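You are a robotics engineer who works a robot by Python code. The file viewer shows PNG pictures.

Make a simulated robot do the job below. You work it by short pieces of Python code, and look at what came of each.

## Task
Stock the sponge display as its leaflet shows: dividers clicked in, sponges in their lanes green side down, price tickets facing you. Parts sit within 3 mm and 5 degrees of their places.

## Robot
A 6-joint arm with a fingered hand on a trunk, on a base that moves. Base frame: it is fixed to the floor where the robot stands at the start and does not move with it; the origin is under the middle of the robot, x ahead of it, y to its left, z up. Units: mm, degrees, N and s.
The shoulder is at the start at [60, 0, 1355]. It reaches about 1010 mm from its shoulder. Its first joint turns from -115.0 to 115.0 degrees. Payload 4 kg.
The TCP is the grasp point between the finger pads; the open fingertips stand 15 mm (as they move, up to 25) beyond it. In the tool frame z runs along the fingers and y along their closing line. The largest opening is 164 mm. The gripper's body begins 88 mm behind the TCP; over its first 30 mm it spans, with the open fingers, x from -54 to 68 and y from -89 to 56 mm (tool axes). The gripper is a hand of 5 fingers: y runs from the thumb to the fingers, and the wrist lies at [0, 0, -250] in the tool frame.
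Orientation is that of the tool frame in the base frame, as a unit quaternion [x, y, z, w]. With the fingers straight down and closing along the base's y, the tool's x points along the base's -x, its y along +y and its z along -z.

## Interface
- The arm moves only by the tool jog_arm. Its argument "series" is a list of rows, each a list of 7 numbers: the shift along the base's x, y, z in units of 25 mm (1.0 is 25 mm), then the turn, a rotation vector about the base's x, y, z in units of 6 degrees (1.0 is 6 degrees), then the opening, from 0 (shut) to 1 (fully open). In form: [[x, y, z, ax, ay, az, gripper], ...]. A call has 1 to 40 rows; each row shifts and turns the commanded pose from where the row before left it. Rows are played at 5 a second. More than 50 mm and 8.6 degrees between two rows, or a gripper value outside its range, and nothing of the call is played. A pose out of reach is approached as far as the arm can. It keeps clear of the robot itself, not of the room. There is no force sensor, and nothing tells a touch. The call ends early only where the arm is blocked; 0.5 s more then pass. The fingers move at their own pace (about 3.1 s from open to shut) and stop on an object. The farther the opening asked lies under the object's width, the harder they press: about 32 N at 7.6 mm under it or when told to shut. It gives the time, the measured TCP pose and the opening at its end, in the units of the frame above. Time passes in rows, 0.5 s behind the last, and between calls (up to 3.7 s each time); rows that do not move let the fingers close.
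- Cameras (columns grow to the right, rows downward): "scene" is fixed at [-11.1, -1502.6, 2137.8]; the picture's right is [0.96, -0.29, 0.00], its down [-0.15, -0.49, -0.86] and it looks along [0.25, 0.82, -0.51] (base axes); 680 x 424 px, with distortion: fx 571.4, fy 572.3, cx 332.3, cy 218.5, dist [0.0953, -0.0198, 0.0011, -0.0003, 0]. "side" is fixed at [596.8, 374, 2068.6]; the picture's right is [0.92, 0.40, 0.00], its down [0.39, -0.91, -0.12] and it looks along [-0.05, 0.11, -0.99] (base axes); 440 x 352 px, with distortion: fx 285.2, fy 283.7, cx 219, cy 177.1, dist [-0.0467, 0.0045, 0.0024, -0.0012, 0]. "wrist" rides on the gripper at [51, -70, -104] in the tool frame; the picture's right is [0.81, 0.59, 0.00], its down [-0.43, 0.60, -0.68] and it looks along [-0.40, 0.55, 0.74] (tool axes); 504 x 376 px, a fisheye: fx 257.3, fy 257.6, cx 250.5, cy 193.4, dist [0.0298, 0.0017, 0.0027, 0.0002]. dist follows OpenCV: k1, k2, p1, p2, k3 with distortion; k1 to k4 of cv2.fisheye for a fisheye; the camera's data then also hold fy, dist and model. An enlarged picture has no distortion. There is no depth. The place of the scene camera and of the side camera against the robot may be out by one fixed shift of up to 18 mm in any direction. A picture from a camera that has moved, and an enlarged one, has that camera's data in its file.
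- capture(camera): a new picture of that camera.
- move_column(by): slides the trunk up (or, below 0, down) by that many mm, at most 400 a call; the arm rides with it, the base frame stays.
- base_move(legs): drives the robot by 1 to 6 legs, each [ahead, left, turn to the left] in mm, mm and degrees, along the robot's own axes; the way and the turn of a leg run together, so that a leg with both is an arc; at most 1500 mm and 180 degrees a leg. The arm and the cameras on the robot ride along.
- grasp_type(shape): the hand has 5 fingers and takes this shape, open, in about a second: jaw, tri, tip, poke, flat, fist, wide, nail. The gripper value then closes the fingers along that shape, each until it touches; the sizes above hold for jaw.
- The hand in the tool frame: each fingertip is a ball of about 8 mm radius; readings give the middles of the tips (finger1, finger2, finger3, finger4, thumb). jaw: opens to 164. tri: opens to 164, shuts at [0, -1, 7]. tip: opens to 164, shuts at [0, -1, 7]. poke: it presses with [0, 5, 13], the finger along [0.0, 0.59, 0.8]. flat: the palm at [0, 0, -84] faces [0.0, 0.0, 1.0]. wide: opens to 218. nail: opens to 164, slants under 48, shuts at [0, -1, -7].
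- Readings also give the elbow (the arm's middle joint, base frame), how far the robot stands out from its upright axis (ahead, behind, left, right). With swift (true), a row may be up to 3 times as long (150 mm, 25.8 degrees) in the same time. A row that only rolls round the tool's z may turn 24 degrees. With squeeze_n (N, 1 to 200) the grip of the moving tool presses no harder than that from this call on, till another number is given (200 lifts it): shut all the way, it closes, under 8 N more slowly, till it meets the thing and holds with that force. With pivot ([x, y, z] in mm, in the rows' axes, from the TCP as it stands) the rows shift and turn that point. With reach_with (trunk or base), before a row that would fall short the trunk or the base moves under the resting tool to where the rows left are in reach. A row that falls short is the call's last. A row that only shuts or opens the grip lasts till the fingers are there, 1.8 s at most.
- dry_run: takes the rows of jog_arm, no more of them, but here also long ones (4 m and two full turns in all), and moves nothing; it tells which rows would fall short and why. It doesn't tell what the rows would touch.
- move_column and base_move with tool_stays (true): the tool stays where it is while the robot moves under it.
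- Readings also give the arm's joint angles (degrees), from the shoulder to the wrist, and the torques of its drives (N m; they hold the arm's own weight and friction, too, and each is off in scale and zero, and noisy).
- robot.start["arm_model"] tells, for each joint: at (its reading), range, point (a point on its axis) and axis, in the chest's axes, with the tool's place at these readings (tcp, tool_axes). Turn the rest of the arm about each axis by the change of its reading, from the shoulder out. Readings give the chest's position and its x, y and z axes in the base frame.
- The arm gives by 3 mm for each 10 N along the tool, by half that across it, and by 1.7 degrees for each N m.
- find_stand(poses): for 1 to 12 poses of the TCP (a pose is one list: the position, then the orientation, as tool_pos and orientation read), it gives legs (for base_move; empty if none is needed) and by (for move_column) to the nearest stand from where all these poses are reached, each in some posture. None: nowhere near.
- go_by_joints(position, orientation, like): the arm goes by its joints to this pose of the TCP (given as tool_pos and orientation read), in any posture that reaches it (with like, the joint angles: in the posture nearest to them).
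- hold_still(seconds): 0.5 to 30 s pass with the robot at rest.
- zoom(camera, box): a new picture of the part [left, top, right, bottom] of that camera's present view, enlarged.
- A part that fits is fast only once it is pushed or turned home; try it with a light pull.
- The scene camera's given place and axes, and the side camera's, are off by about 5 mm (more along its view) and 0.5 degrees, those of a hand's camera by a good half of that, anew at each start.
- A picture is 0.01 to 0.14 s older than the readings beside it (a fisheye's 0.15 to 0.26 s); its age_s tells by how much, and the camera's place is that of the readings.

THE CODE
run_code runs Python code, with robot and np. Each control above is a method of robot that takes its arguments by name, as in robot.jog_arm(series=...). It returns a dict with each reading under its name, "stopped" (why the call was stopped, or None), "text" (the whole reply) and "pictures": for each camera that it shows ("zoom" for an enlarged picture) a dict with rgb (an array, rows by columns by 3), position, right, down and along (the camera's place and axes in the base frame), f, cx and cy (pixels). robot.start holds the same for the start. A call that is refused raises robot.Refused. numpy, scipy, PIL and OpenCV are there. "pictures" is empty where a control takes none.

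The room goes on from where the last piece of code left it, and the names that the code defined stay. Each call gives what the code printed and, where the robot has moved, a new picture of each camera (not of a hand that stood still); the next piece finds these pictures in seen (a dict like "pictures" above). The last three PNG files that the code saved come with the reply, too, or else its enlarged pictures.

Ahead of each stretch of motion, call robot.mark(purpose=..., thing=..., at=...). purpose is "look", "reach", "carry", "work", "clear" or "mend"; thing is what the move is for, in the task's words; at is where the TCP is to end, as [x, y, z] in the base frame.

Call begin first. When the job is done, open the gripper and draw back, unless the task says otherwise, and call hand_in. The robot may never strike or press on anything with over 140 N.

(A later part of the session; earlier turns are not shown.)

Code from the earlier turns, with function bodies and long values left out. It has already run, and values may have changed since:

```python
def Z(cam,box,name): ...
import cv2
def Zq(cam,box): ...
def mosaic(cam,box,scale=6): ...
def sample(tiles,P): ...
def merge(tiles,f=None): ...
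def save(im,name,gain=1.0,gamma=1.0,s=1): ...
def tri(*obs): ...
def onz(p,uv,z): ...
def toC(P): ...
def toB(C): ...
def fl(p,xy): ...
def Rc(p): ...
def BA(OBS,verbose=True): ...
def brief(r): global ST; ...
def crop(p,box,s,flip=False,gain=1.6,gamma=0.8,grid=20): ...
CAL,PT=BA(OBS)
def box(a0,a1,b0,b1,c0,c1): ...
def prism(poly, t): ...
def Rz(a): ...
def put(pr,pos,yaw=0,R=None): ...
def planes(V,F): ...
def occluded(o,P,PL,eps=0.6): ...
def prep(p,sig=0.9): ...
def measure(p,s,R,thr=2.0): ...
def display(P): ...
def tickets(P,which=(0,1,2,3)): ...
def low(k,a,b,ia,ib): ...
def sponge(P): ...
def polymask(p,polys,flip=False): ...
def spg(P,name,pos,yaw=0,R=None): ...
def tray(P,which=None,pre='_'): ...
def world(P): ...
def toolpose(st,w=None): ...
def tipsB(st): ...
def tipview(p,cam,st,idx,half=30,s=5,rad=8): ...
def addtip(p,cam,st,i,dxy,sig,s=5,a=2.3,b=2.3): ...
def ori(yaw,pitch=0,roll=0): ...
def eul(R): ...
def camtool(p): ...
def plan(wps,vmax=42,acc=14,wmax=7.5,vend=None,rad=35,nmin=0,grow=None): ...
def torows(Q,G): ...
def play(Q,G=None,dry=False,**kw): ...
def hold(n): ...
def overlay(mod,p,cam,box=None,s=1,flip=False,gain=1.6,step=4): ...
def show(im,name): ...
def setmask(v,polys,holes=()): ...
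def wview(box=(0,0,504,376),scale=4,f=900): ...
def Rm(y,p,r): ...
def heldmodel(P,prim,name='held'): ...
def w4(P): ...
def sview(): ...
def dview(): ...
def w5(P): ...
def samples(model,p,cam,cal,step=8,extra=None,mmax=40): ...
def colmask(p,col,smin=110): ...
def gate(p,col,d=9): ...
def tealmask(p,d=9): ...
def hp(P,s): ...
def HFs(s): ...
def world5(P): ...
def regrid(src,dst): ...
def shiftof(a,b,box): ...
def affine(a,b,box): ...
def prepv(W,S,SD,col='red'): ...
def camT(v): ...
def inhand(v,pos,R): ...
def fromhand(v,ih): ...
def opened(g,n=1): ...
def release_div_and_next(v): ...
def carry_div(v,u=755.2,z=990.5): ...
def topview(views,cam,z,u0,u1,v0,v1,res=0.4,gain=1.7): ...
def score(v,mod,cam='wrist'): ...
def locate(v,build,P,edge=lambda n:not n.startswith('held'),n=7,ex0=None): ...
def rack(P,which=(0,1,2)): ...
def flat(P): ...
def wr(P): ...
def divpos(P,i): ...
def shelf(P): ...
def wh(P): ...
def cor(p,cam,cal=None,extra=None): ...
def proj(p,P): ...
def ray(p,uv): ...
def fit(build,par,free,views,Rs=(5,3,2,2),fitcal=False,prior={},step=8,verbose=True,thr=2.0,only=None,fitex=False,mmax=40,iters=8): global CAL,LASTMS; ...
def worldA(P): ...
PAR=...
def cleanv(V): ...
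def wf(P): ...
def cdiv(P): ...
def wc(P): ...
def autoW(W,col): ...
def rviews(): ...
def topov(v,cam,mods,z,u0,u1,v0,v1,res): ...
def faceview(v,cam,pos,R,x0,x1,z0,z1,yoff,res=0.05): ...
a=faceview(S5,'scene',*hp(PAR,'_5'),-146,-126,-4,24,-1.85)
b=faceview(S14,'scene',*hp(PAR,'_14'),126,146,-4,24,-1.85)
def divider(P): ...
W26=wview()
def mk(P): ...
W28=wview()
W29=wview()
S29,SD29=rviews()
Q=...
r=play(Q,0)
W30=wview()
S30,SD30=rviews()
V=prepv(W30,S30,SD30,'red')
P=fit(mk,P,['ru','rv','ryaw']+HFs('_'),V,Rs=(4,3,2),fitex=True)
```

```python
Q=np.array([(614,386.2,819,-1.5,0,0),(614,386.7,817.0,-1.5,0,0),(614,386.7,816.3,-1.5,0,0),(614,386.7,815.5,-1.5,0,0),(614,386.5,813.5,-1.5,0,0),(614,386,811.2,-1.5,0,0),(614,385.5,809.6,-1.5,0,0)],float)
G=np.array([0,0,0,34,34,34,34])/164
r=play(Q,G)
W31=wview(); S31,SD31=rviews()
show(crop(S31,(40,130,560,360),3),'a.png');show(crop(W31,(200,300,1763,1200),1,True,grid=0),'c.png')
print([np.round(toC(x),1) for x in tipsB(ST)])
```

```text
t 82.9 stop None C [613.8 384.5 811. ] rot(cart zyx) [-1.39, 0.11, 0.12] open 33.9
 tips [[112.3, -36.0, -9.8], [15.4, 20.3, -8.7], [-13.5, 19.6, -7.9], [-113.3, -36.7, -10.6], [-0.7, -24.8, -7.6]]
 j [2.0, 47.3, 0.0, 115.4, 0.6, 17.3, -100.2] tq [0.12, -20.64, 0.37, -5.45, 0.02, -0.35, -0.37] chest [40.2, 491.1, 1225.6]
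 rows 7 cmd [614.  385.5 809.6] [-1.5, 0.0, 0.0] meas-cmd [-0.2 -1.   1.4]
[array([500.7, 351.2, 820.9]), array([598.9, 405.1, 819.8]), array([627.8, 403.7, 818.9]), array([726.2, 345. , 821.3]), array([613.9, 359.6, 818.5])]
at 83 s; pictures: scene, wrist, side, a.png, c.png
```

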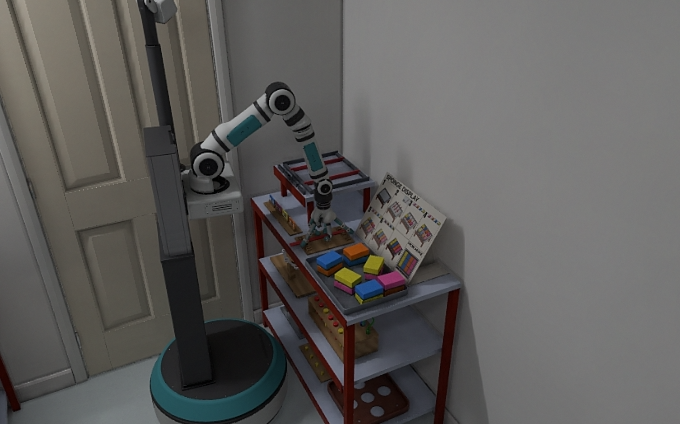

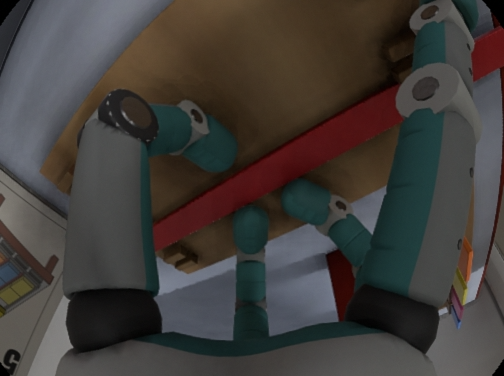

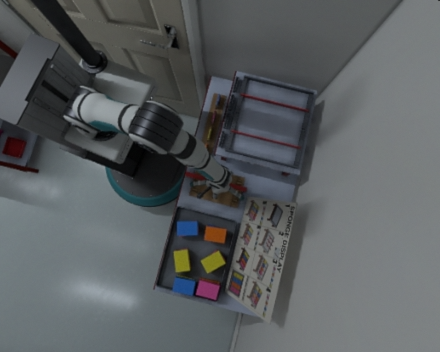

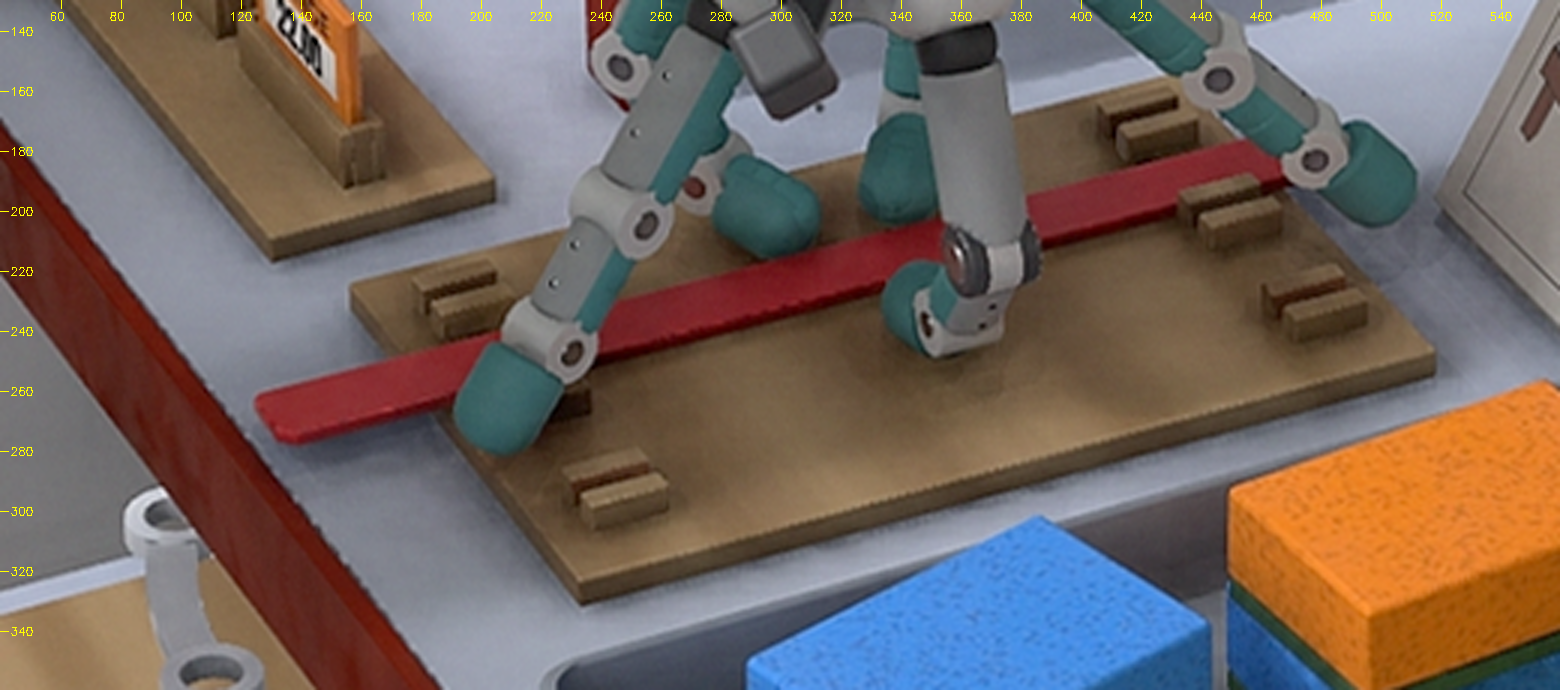

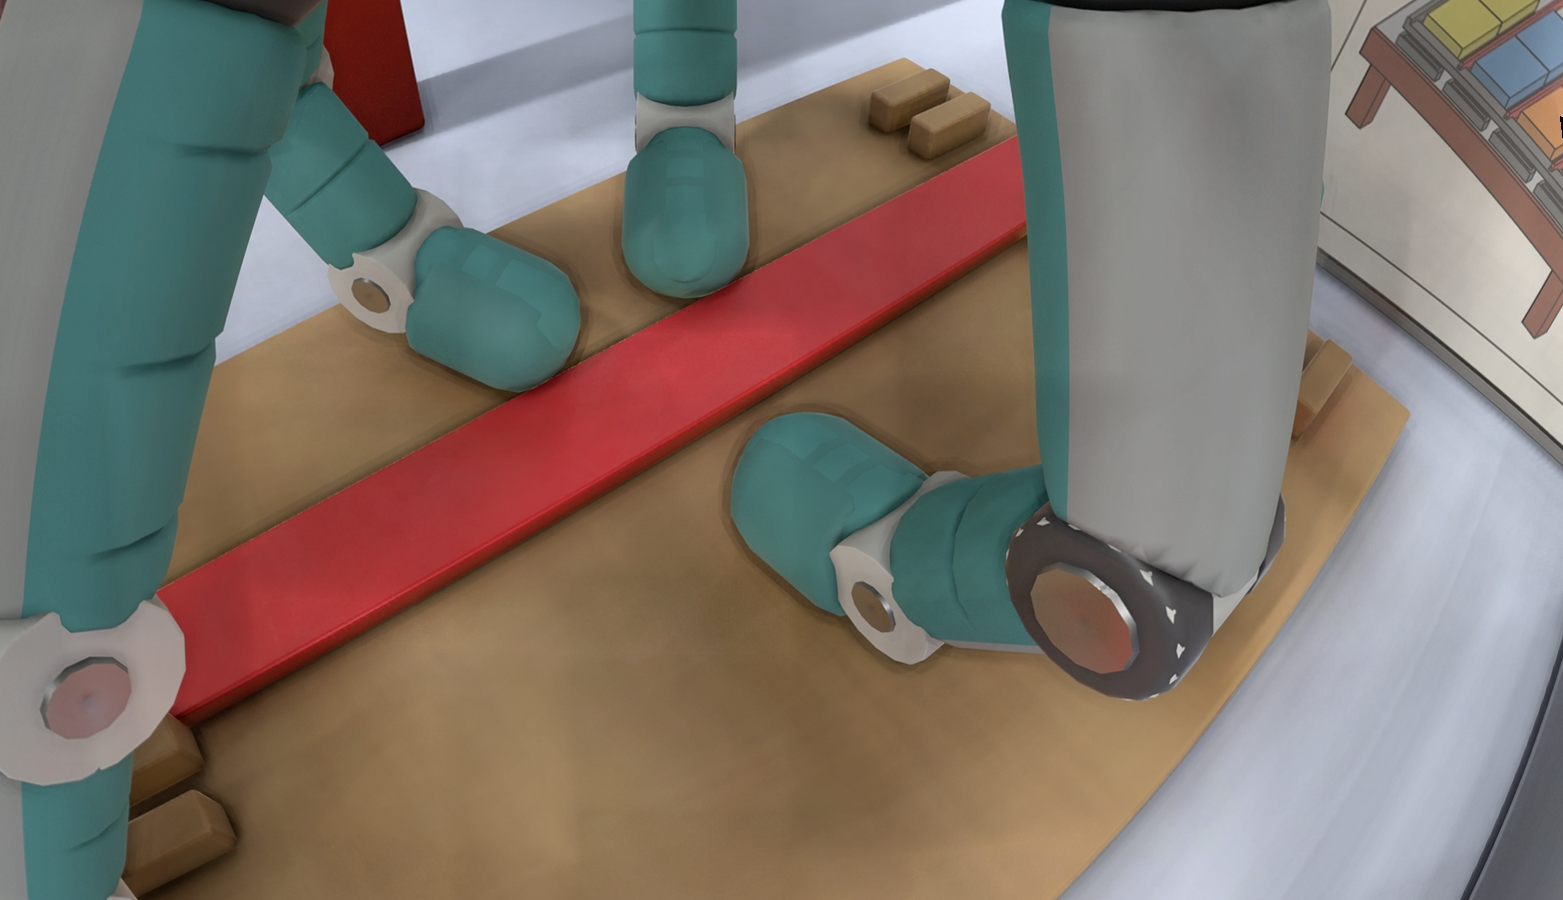

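```python
V=prepv(W31,S31,SD31,'red'); autoW(W31,'red')
for p in (S31,SD31): p['edge']=lambda n:True
P.update(hu_=598,hv_=388.5,hz_=810.6,hr_=90,hp_=0)
P=fit(mk,P,['ru','rv','ryaw','hu_','hv_','hy_'],V[1:],Rs=(8,5,3))
P=fit(mk,P,['ru','rv','ryaw']+HFs('_'),V[1:],Rs=(3,2))
locate(W31,mk,P)
P=fit(mk,P,['ru','rv','ryaw']+HFs('_'),V,Rs=(4,3,2),fitex=True)
im=overlay(mk(P),W31,'wrist',None,1,True)
def drawtips(im,W,r=8):
    q=cor(W,'wrist',CAL,W.get('ex')); h,w=W['rgb'].shape[:2]
    for c in tipsB(W['st'])[[1,2,4]]:
        a=c-q['position']; a/=np.linalg.norm(a); e1=np.cross(a,[0,0,1.]); e1/=np.linalg.norm(e1); e2=np.cross(a,e1)
        t=np.linspace(0,2*np.pi,40); pts=np.vstack([c,c+r*(np.cos(t)[:,None]*e1+np.sin(t)[:,None]*e2)])
        for x,y in np.array([w-1,h-1])-proj(q,pts): cv2.circle(im,(int(x),int(y)),2,(255,255,0),-1)
    return im
a=drawtips(im,W31)[440:920,560:1240]; b=drawtips(crop(W30,(0,0,1763,1316),1,True,grid=0),W30)[440:920,560:1240]
show(np.hstack([a,b]),'a.png')
```

```text
cost 111.6 n [495, 400] med px [0.69, 0.38]
ru=609.55(0.11), rv=372.01(0.10), ryaw=-1.14(0.07), hu_=599.36(0.33), hv_=391.45(0.12), hy_=-1.20(0.06)
cost 79.2 n [482, 375] med px [0.4, 0.31]
ru=609.55(0.11), rv=372.00(0.09), ryaw=-1.15(0.06), hu_=599.27(0.29), hv_=391.05(0.13), hz_=811.69(0.16), hy_=-1.24(0.07), hp_=-0.24(0.10), hr_=91.08(0.74)
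locate [90, 90, 89, 89, 89, 89, 86] [0.41, 0.01, -0.58, -0.1, 0.07, -0.04]
cost 106.8 n [392, 486, 376] med px [0.47, 0.38, 0.34]
ru=609.57(0.10), rv=372.14(0.08), ryaw=-1.15(0.05), hu_=599.30(0.23), hv_=390.98(0.12), hz_=811.61(0.14), hy_=-1.24(0.06), hp_=-0.22(0.09), hr_=90.78(0.31)
ex [array([ 0.54,  0.47, -0.52,  0.  ,  0.05, -0.  ])]
Traceback (most recent call last):
  File "code70", line 16, in <module>
    a=drawtips(im,W31)[440:920,560:1240]; b=drawtips(crop(W30,(0,0,1763,1316),1,True,grid=0),W30)[440:920,560:1240]
      ~~~~~~~~^^^^^^^^
  File "code70", line 14, in drawtips
    for x,y in np.array([w-1,h-1])-proj(q,pts): cv2.circle(im,(int(x),int(y)),2,(255,255,0),-1)
               ~~~~~~~~~~~~~~~~~~~^~~~~~~~~~~~
ValueError: setting an array element with a sequence. The requested array has an inhomogeneous shape after 2 dimensions. The detected shape was (2, 41) + inhomogeneous part.
at 83 s; pictures: none, as the robot has not moved
```

```python
P31=dict(P); PAR.update({k:P[k] for k in('ru','rv','ryaw')})
def drawtips(im,W,r=8):
    q=cor(W,'wrist',CAL,W.get('ex')); h,w=W['rgb'].shape[:2]
    for c in tipsB(W['st'])[[1,2,4]]:
        a=c-q['position']; a/=np.linalg.norm(a); e1=np.cross(a,[0,0,1.]); e1/=np.linalg.norm(e1); e2=np.cross(a,e1)
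        t=np.linspace(0,2*np.pi,40); pts=np.vstack([c,c+r*(np.cos(t)[:,None]*e1+np.sin(t)[:,None]*e2)])
        for x,y in np.array([w-1,h-1])-proj(q,pts)[0]: cv2.circle(im,(int(x),int(y)),2,(255,255,0),-1)
    return im
ims=[drawtips(crop(w,(0,0,1763,1316),1,True,grid=0).copy(),w)[440:920,560:1240] for w in (W31,W30,W28,W26)]
show(np.vstack([np.hstack(ims[:2]),np.hstack(ims[2:])]),'a.png')
```

```text
at 83 s; pictures: a.png
```

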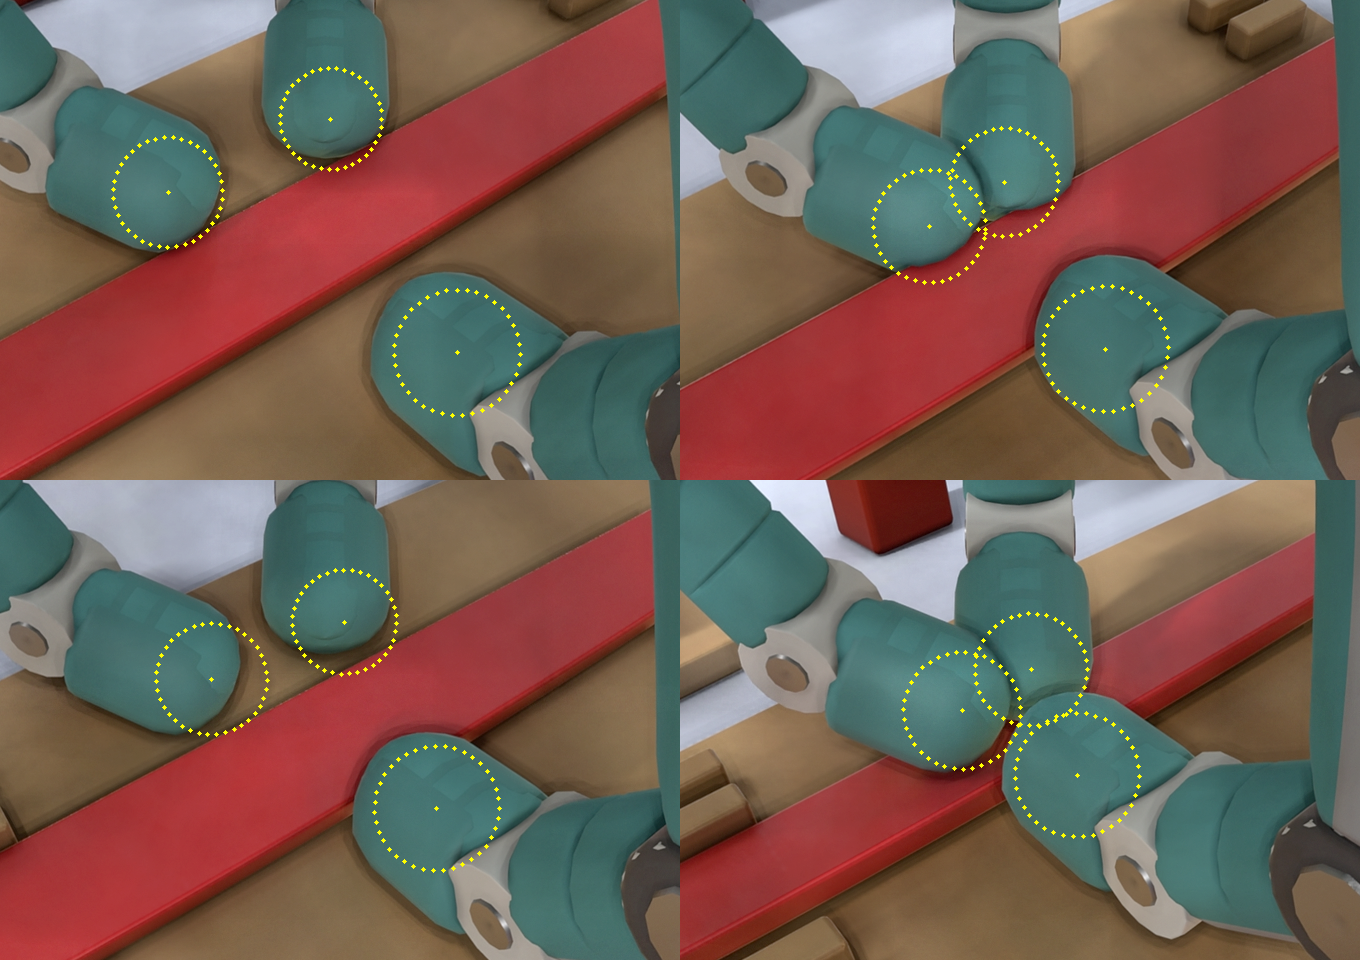

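```python
robot.mark(purpose='mend',thing='dropped divider',at=toB([610.5,381,821.5]).tolist())
Q=np.array([(612.5,388.5,810.8,-1.3,0,0),(610.5,391.6,810.6,-1.2,0,0),(610.5,391.8,808.6,-1.2,0,0),(610.5,391.8,808.6,-1.2,0,0),(610.5,391.8,808.6,-1.2,0,0),(610.5,391.8,808.6,-1.2,0,0),(610.5,391.8,808.6,-1.2,0,0)],float)
G=np.array([34,34,34,34,15,15,15])/164
r=play(Q,G,squeeze_n=8)
W32=wview(); S32,SD32=rviews()
def rfit(P,W,S,SD,Rs=(6,3,2),wr=True):
    V=prepv(W,S,SD,'red'); autoW(W,'red')
    for p in (S,SD): p['edge']=lambda n:True
    P=fit(mk,P,['ru','rv','ryaw','hu_','hv_','hz_','hy_'],V[1:],Rs=Rs,verbose=False)
    P=fit(mk,P,['ru','rv','ryaw']+HFs('_'),V[1:],Rs=(3,2))
    if wr:
        locate(W,mk,P)
        P=fit(mk,P,['ru','rv','ryaw']+HFs('_'),V,Rs=(4,3,2),fitex=True)
    show(overlay(mk(P),S,'scene',(40,130,560,360),3),'a.png');show(overlay(mk(P),W,'wrist',(200,300,1763,1200),1,True),'c.png')
    print('tips',[np.round(toC(x),1).tolist() for x in tipsB(ST)])
    d=Rz(-P['ryaw'])@[P['hu_']-P['ru'],P['hv_']-P['rv'],0]; print('plate centre from left face of pair 1: %.2f, yaw diff %.2f'%(d[1]-9.03,P['hy_']-P['ryaw']))
    return P
P=rfit(P,W32,S32,SD32)
```

```text
t 84.9 stop None C [609.8 390.7 808.4] rot(cart zyx) [-1.39, 0.11, 0.12] open 19.8
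 tips [[108.8, -35.3, -7.2], [9.6, 13.7, -6.6], [-10.7, 15.1, -7.6], [-108.9, -36.0, -6.5], [-0.6, -17.2, -7.8]]
 j [1.3, 47.3, 0.0, 116.2, 0.5, 16.4, -99.4] tq [0.16, -21.83, 0.07, -5.15, -0.03, -0.12, -0.32] chest [40.6, 490.9, 1225.4]
 rows 7 cmd [610.5 391.8 808.6] [-1.2, 0.0, 0.0] meas-cmd [-0.7 -1.1 -0.2]
cost 80.6 n [462, 387] med px [0.4, 0.33]
ru=609.62(0.11), rv=372.02(0.09), ryaw=-1.18(0.06), hu_=599.10(0.31), hv_=391.95(0.13), hz_=811.86(0.16), hy_=-1.37(0.07), hp_=-0.25(0.10), hr_=91.92(0.75)
locate [108, 108, 108, 107, 103, 93, 92] [-0.48, 1.1, 0.91, 0.01, 0.14, -0.08]
cost 116.9 n [419, 466, 387] med px [0.53, 0.43, 0.32]
ru=609.58(0.11), rv=372.05(0.07), ryaw=-1.24(0.05), hu_=599.19(0.24), hv_=391.93(0.11), hz_=811.81(0.14), hy_=-1.35(0.06), hp_=-0.27(0.09), hr_=91.90(0.34)
ex [array([-0.25,  1.07,  0.91, -0.01,  0.07, -0.02])]
tips [[500.1, 358.0, 815.7], [600.5, 404.6, 815.0], [620.8, 405.5, 816.0], [717.8, 352.1, 814.6], [609.9, 373.5, 816.2]]
plate centre from left face of pair 1: 10.62, yaw diff -0.11
at 85 s; pictures: scene, wrist, side, a.png, c.png
```

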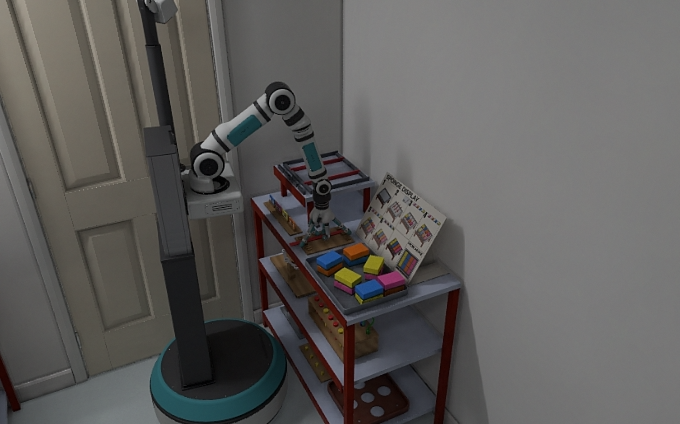

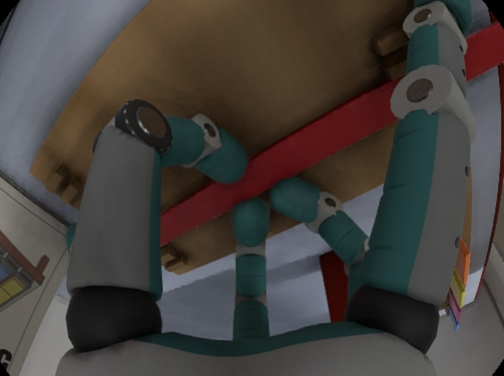

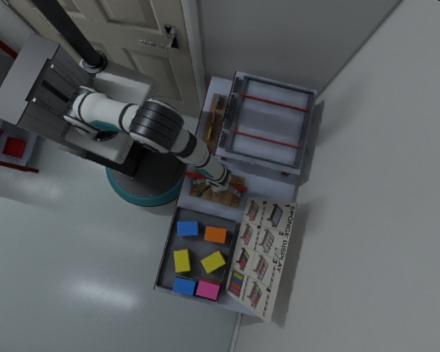

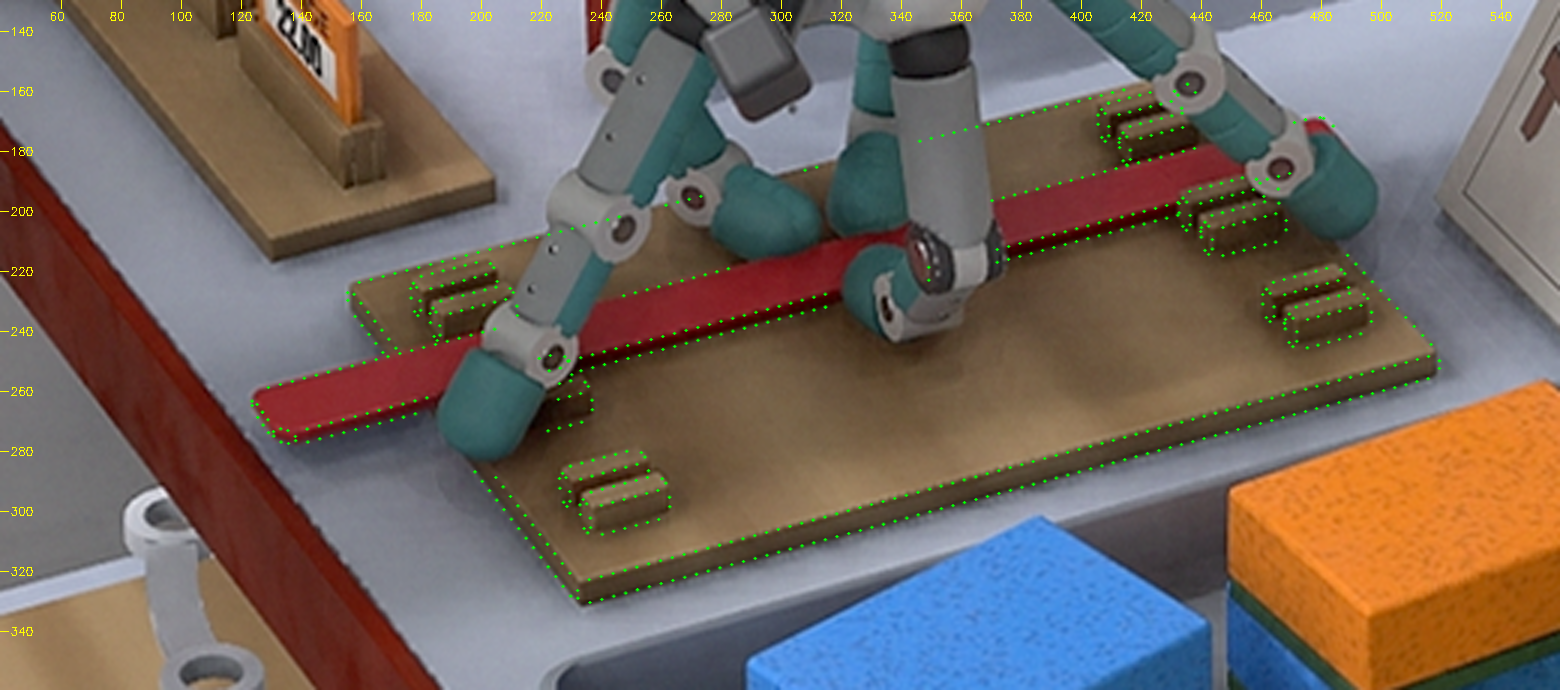

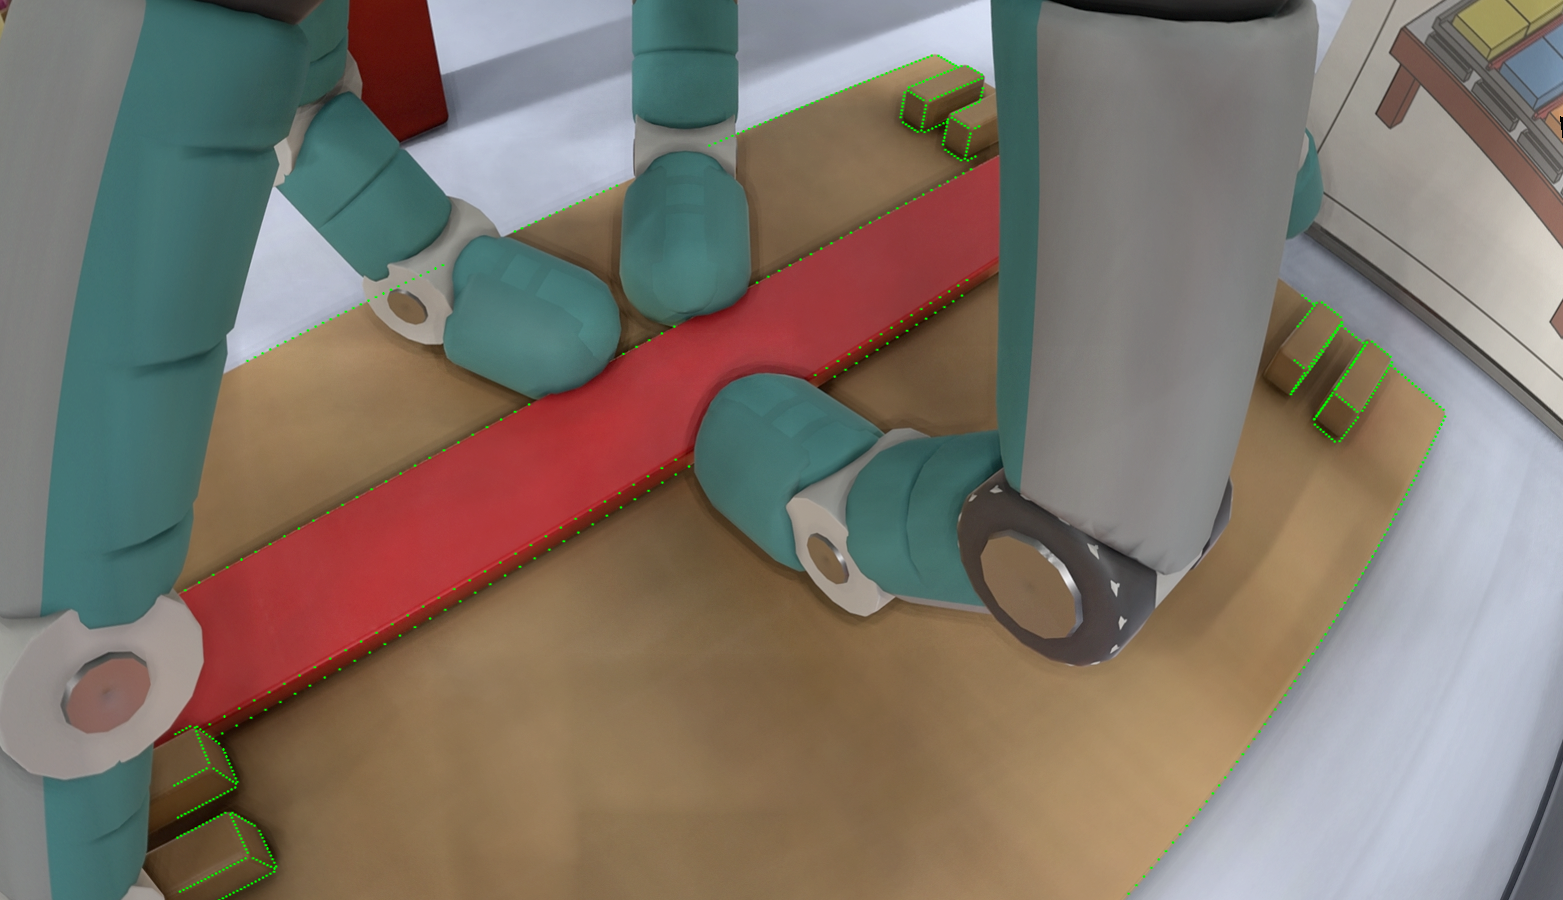

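```python
Q=np.array([(610.5,392,813,-1.2,0,0),(610.5,391.8,819.5,-1.2,0,0),(610.5,388,822,-1.1,0,0),(610.5,382.5,821.5,-1.1,0,0),(610.5,380.3,819.5,-1.1,0,0)],float)
r=play(Q)
W33=wview(); S33,SD33=rviews()
P.update(hv_=380.4,hz_=822.5)
P=rfit(P,W33,S33,SD33)
```

```text
t 86.4 stop None C [609.8 378.1 819.7] rot(cart zyx) [-1.39, 0.11, 0.12] open 18.1
 tips [[99.0, -32.0, 0.6], [10.4, 14.6, -7.9], [-10.2, 14.3, -8.4], [-97.5, -32.0, 0.4], [0.4, -16.6, -6.4]]
 j [2.8, 45.8, 0.0, 116.4, 0.5, 17.6, -100.9] tq [-0.05, -23.05, -0.02, -5.02, -0.04, -0.16, -0.28] chest [40.7, 490.8, 1225.5]
 rows 5 cmd [610.5 380.3 819.5] [-1.1, 0.0, 0.0] meas-cmd [-0.7 -2.2  0.2]
cost 81.8 n [399, 371] med px [0.37, 0.47]
ru=609.17(0.12), rv=373.26(0.10), ryaw=-0.95(0.07), hu_=599.51(0.28), hv_=379.47(0.13), hz_=823.57(0.16), hy_=-1.52(0.07), hp_=0.17(0.10), hr_=89.29(0.82)
locate [96, 96, 96, 95, 95, 95, 81] [0.52, -0.17, 0.61, -0.07, 0.07, -0.06]
cost 99.6 n [265, 399, 372] med px [0.28, 0.37, 0.43]
ru=609.16(0.11), rv=373.20(0.08), ryaw=-0.96(0.05), hu_=599.66(0.25), hv_=379.56(0.12), hz_=823.49(0.15), hy_=-1.53(0.07), hp_=0.16(0.09), hr_=88.70(0.44)
ex [array([ 0.45, -0.09,  0.54, -0.04,  0.08, -0.06])]
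tips [[510.1, 348.5, 819.2], [599.8, 393.0, 827.7], [620.4, 392.2, 828.1], [706.5, 343.8, 819.1], [609.0, 361.5, 826.1]]
plate centre from left face of pair 1: -2.83, yaw diff -0.57
at 86 s; pictures: scene, wrist, side, a.png, c.png
```

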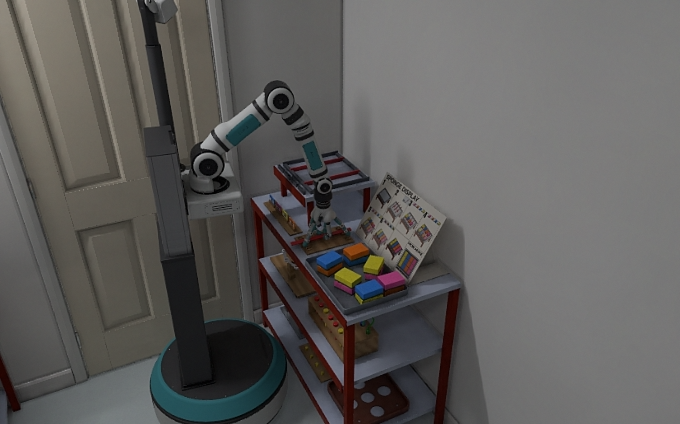

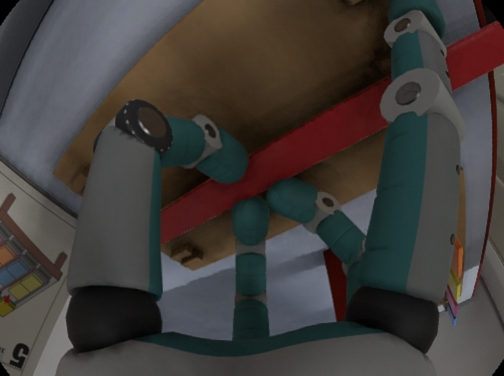

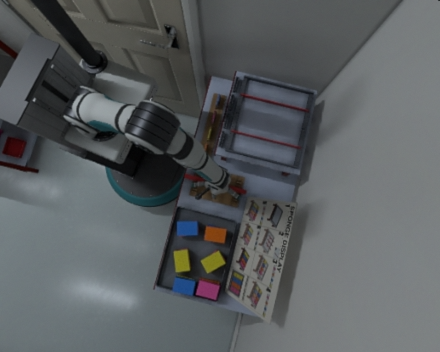

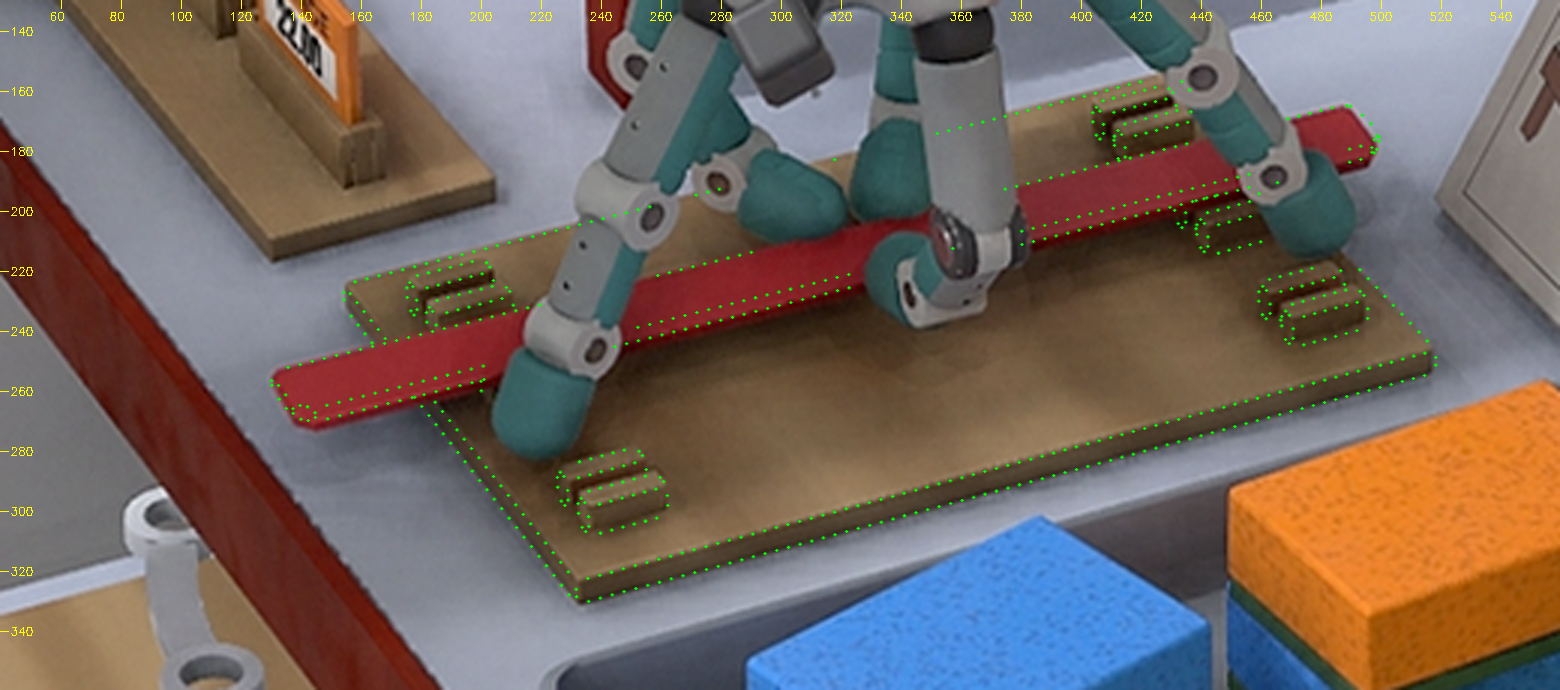

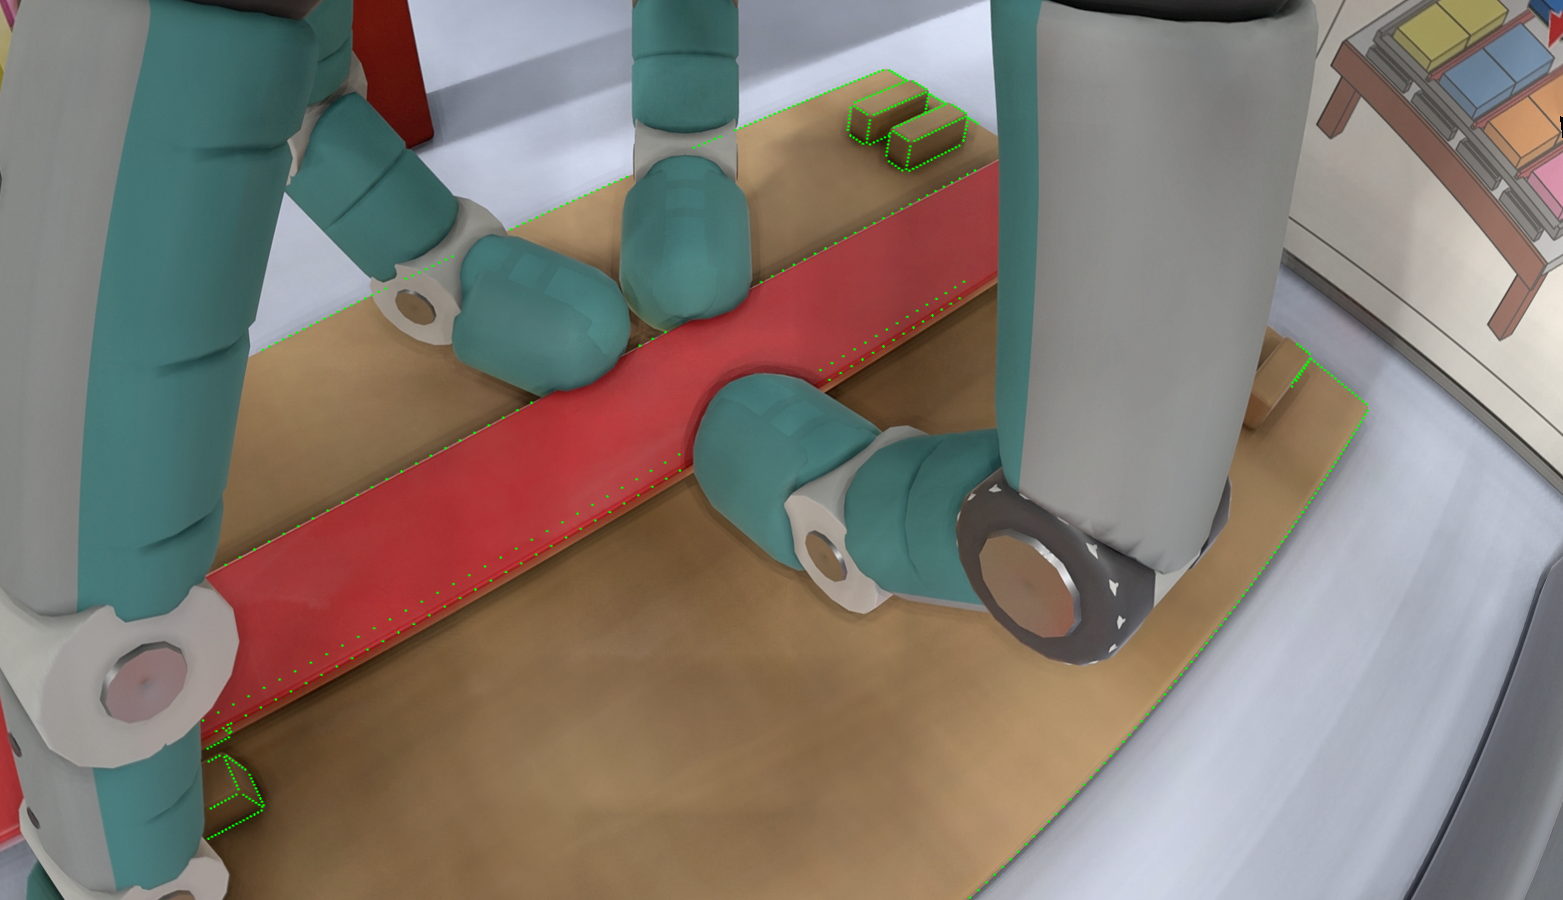

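```python
P.update(hr_=99,hv_=378.8,hz_=822.3)
V=prepv(W33,S33,SD33,'red'); autoW(W33,'red')
for p in (S33,SD33): p['edge']=lambda n:True
P=fit(mk,P,['ru','rv','ryaw']+HFs('_'),V,Rs=(2,2,2),fitex=True)
d=Rz(-P['ryaw'])@[P['hu_']-P['ru'],P['hv_']-P['rv'],0]; print('plate centre from left face of pair 1: %.2f, yaw diff %.2f'%(d[1]-9.03,P['hy_']-P['ryaw']))
show(overlay(mk(P),S33,'scene',(40,130,560,360),3),'a.png');show(overlay(mk(P),W33,'wrist',(200,300,1763,1200),1,True),'c.png');show(overlay(mk(P),SD33,'side',(80,60,440,371),3),'b.png')
```

```text
cost 100.4 n [329, 435, 380] med px [0.3, 0.35, 0.44]
ru=609.19(0.11), rv=373.35(0.08), ryaw=-0.98(0.05), hu_=599.41(0.21), hv_=380.09(0.10), hz_=821.60(0.13), hy_=-1.49(0.06), hp_=0.22(0.08), hr_=100.34(0.44)
ex [array([ 0.51,  0.21,  0.64,  0.01,  0.07, -0.03])]
plate centre from left face of pair 1: -2.46, yaw diff -0.51
at 86 s; pictures: a.png, c.png, b.png
```

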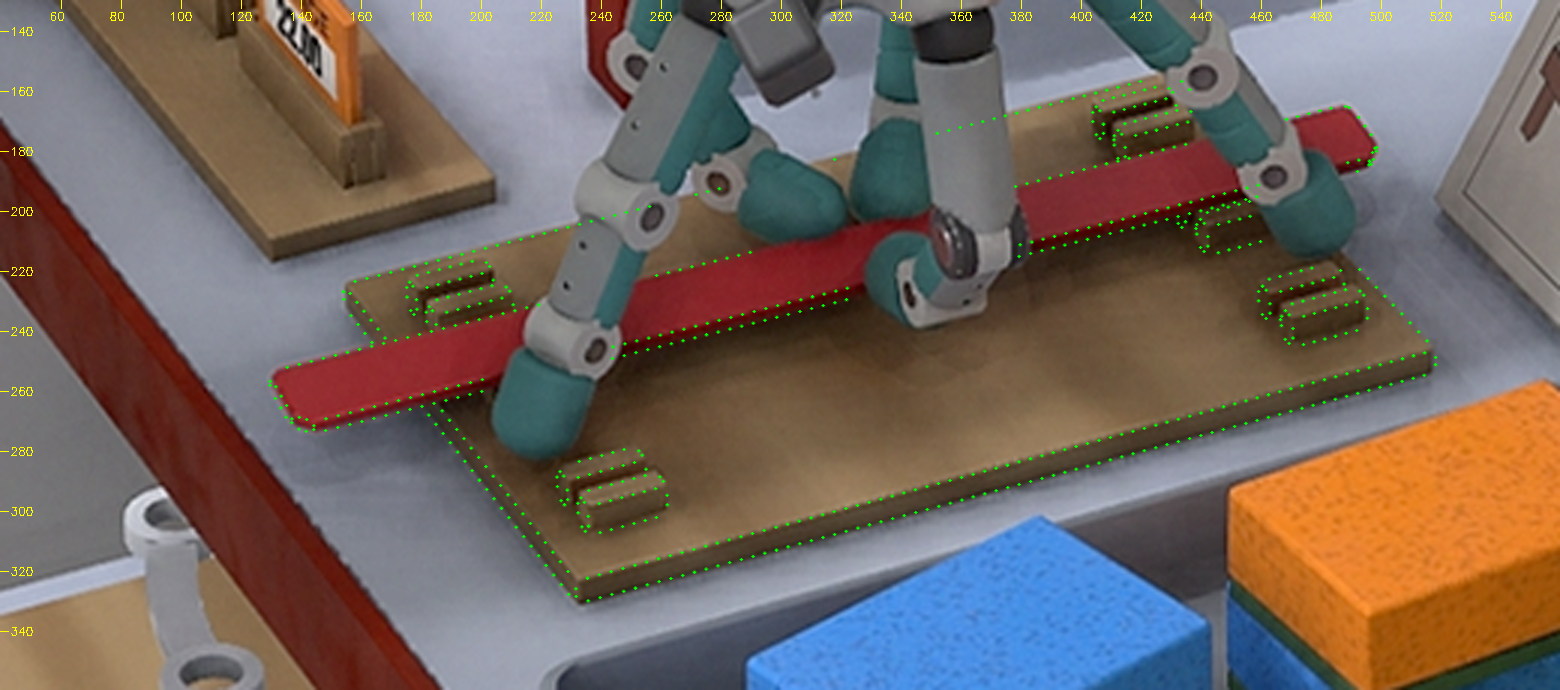

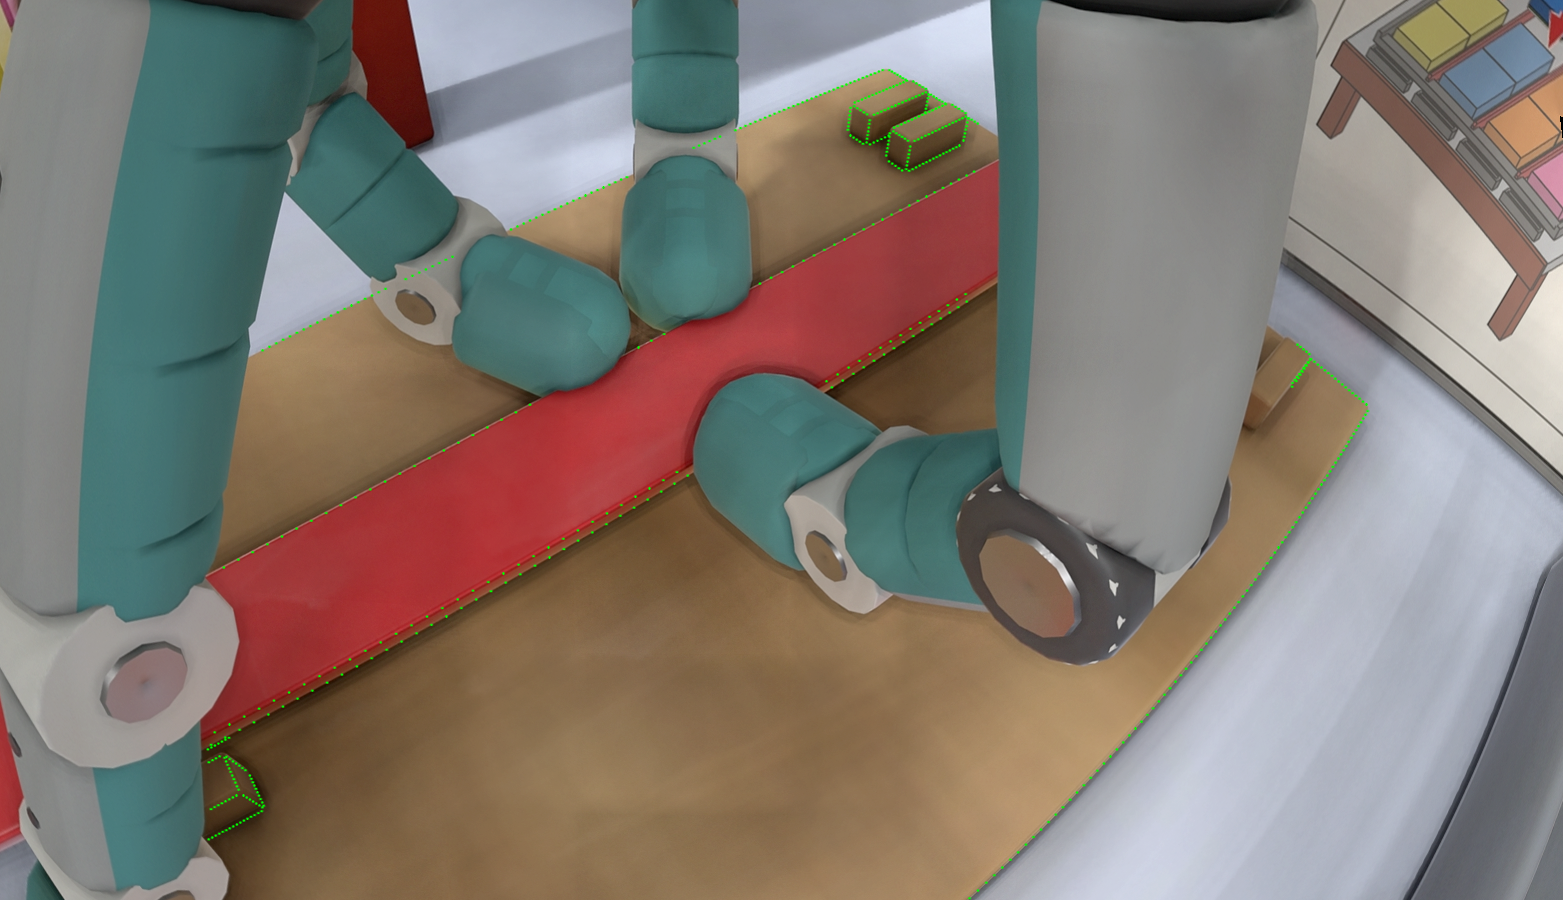

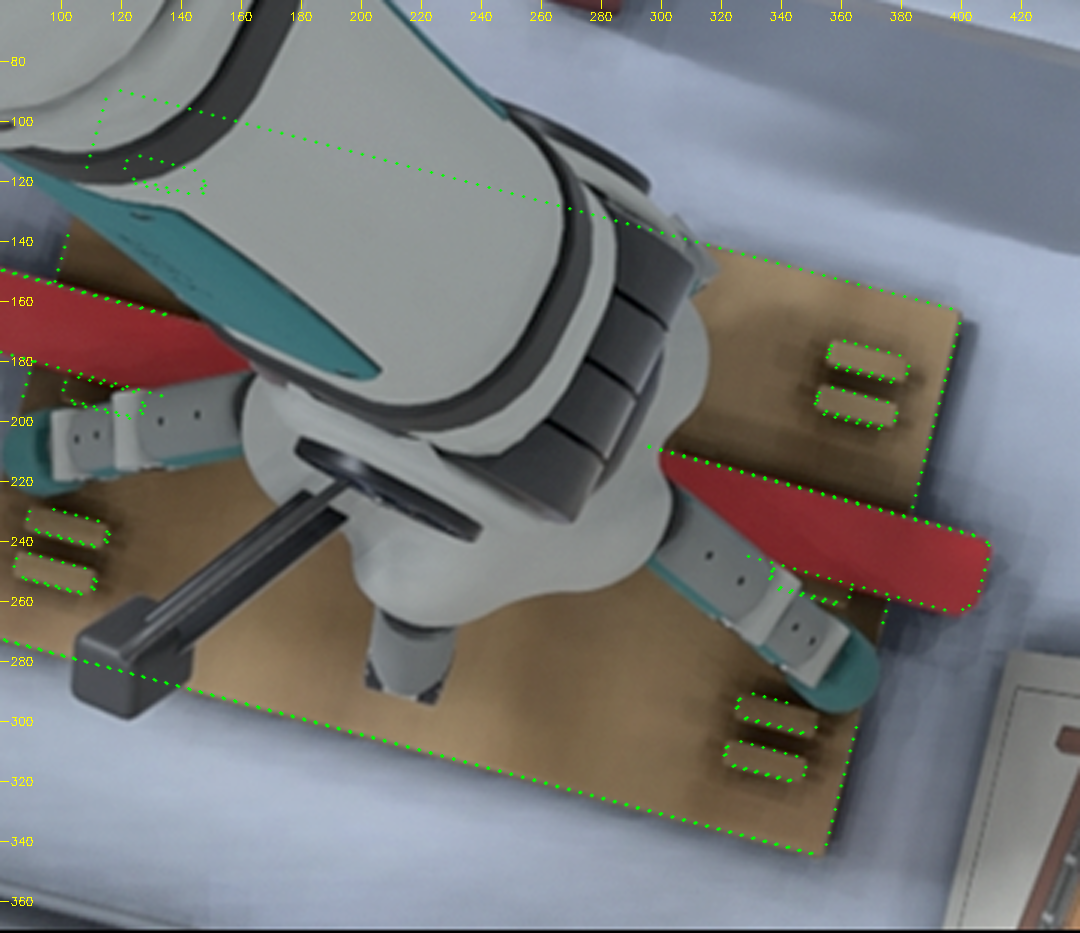

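```python
Q=np.array([(610.5,380.8,818.2,-0.5,0,0),(610.5,380.8,817.0,-0.5,0,0),(610.5,380.8,816.8,-0.5,0,0),(610.5,380.8,816.8,-0.5,0,0),(610.5,380.8,816.8,-0.5,0,0)],float)
G=np.array([15,15,15,22.5,22.5])/164
r=play(Q,G)
W34=wview(); S34,SD34=rviews()
P.update(hv_=380.4,hz_=819.3,hr_=90,hy_=-1)
P=rfit(P,W34,S34,SD34,Rs=(3,2))
```

```text
t 88.1 stop None C [609.7 380.1 816.9] rot(cart zyx) [-0.7, 0.02, -0.23] open 22.1
 tips [[92.4, -30.1, 2.5], [11.2, 15.3, -8.2], [-10.8, 14.6, -7.8], [-94.1, -30.8, 2.6], [-0.1, -19.9, -7.4]]
 j [2.6, 46.1, 0.0, 116.3, -0.5, 17.5, -100.5] tq [0.27, -20.97, 0.16, -4.34, 0.04, -0.12, -0.36] chest [40.3, 490.9, 1225.5]
 rows 5 cmd [610.5 380.8 816.8] [-0.5, 0.0, 0.0] meas-cmd [-0.8 -0.7  0.1]
cost 75.6 n [455, 338] med px [0.42, 0.39]
ru=609.19(0.11), rv=373.26(0.10), ryaw=-0.93(0.07), hu_=599.52(0.26), hv_=380.51(0.14), hz_=820.03(0.16), hy_=-1.11(0.08), hp_=-0.32(0.09), hr_=95.71(0.79)
locate [101, 101, 101, 101, 101, 101, 85] [-0.0, -0.16, 0.74, 0.03, -0.07, -0.02]
cost 95.5 n [331, 453, 391] med px [0.3, 0.42, 0.34]
ru=609.17(0.11), rv=373.38(0.08), ryaw=-0.92(0.05), hu_=599.63(0.22), hv_=380.55(0.10), hz_=819.96(0.13), hy_=-1.13(0.05), hp_=-0.34(0.08), hr_=96.61(0.39)
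ex [array([ 0.01,  0.04,  0.77,  0.06, -0.04, -0.01])]
tips [[517.0, 351.1, 814.5], [598.7, 395.5, 825.0], [620.7, 394.6, 824.6], [703.5, 348.1, 814.4], [609.6, 360.2, 824.4]]
plate centre from left face of pair 1: -2.01, yaw diff -0.21
at 88 s; pictures: scene, wrist, side, a.png, c.png
```

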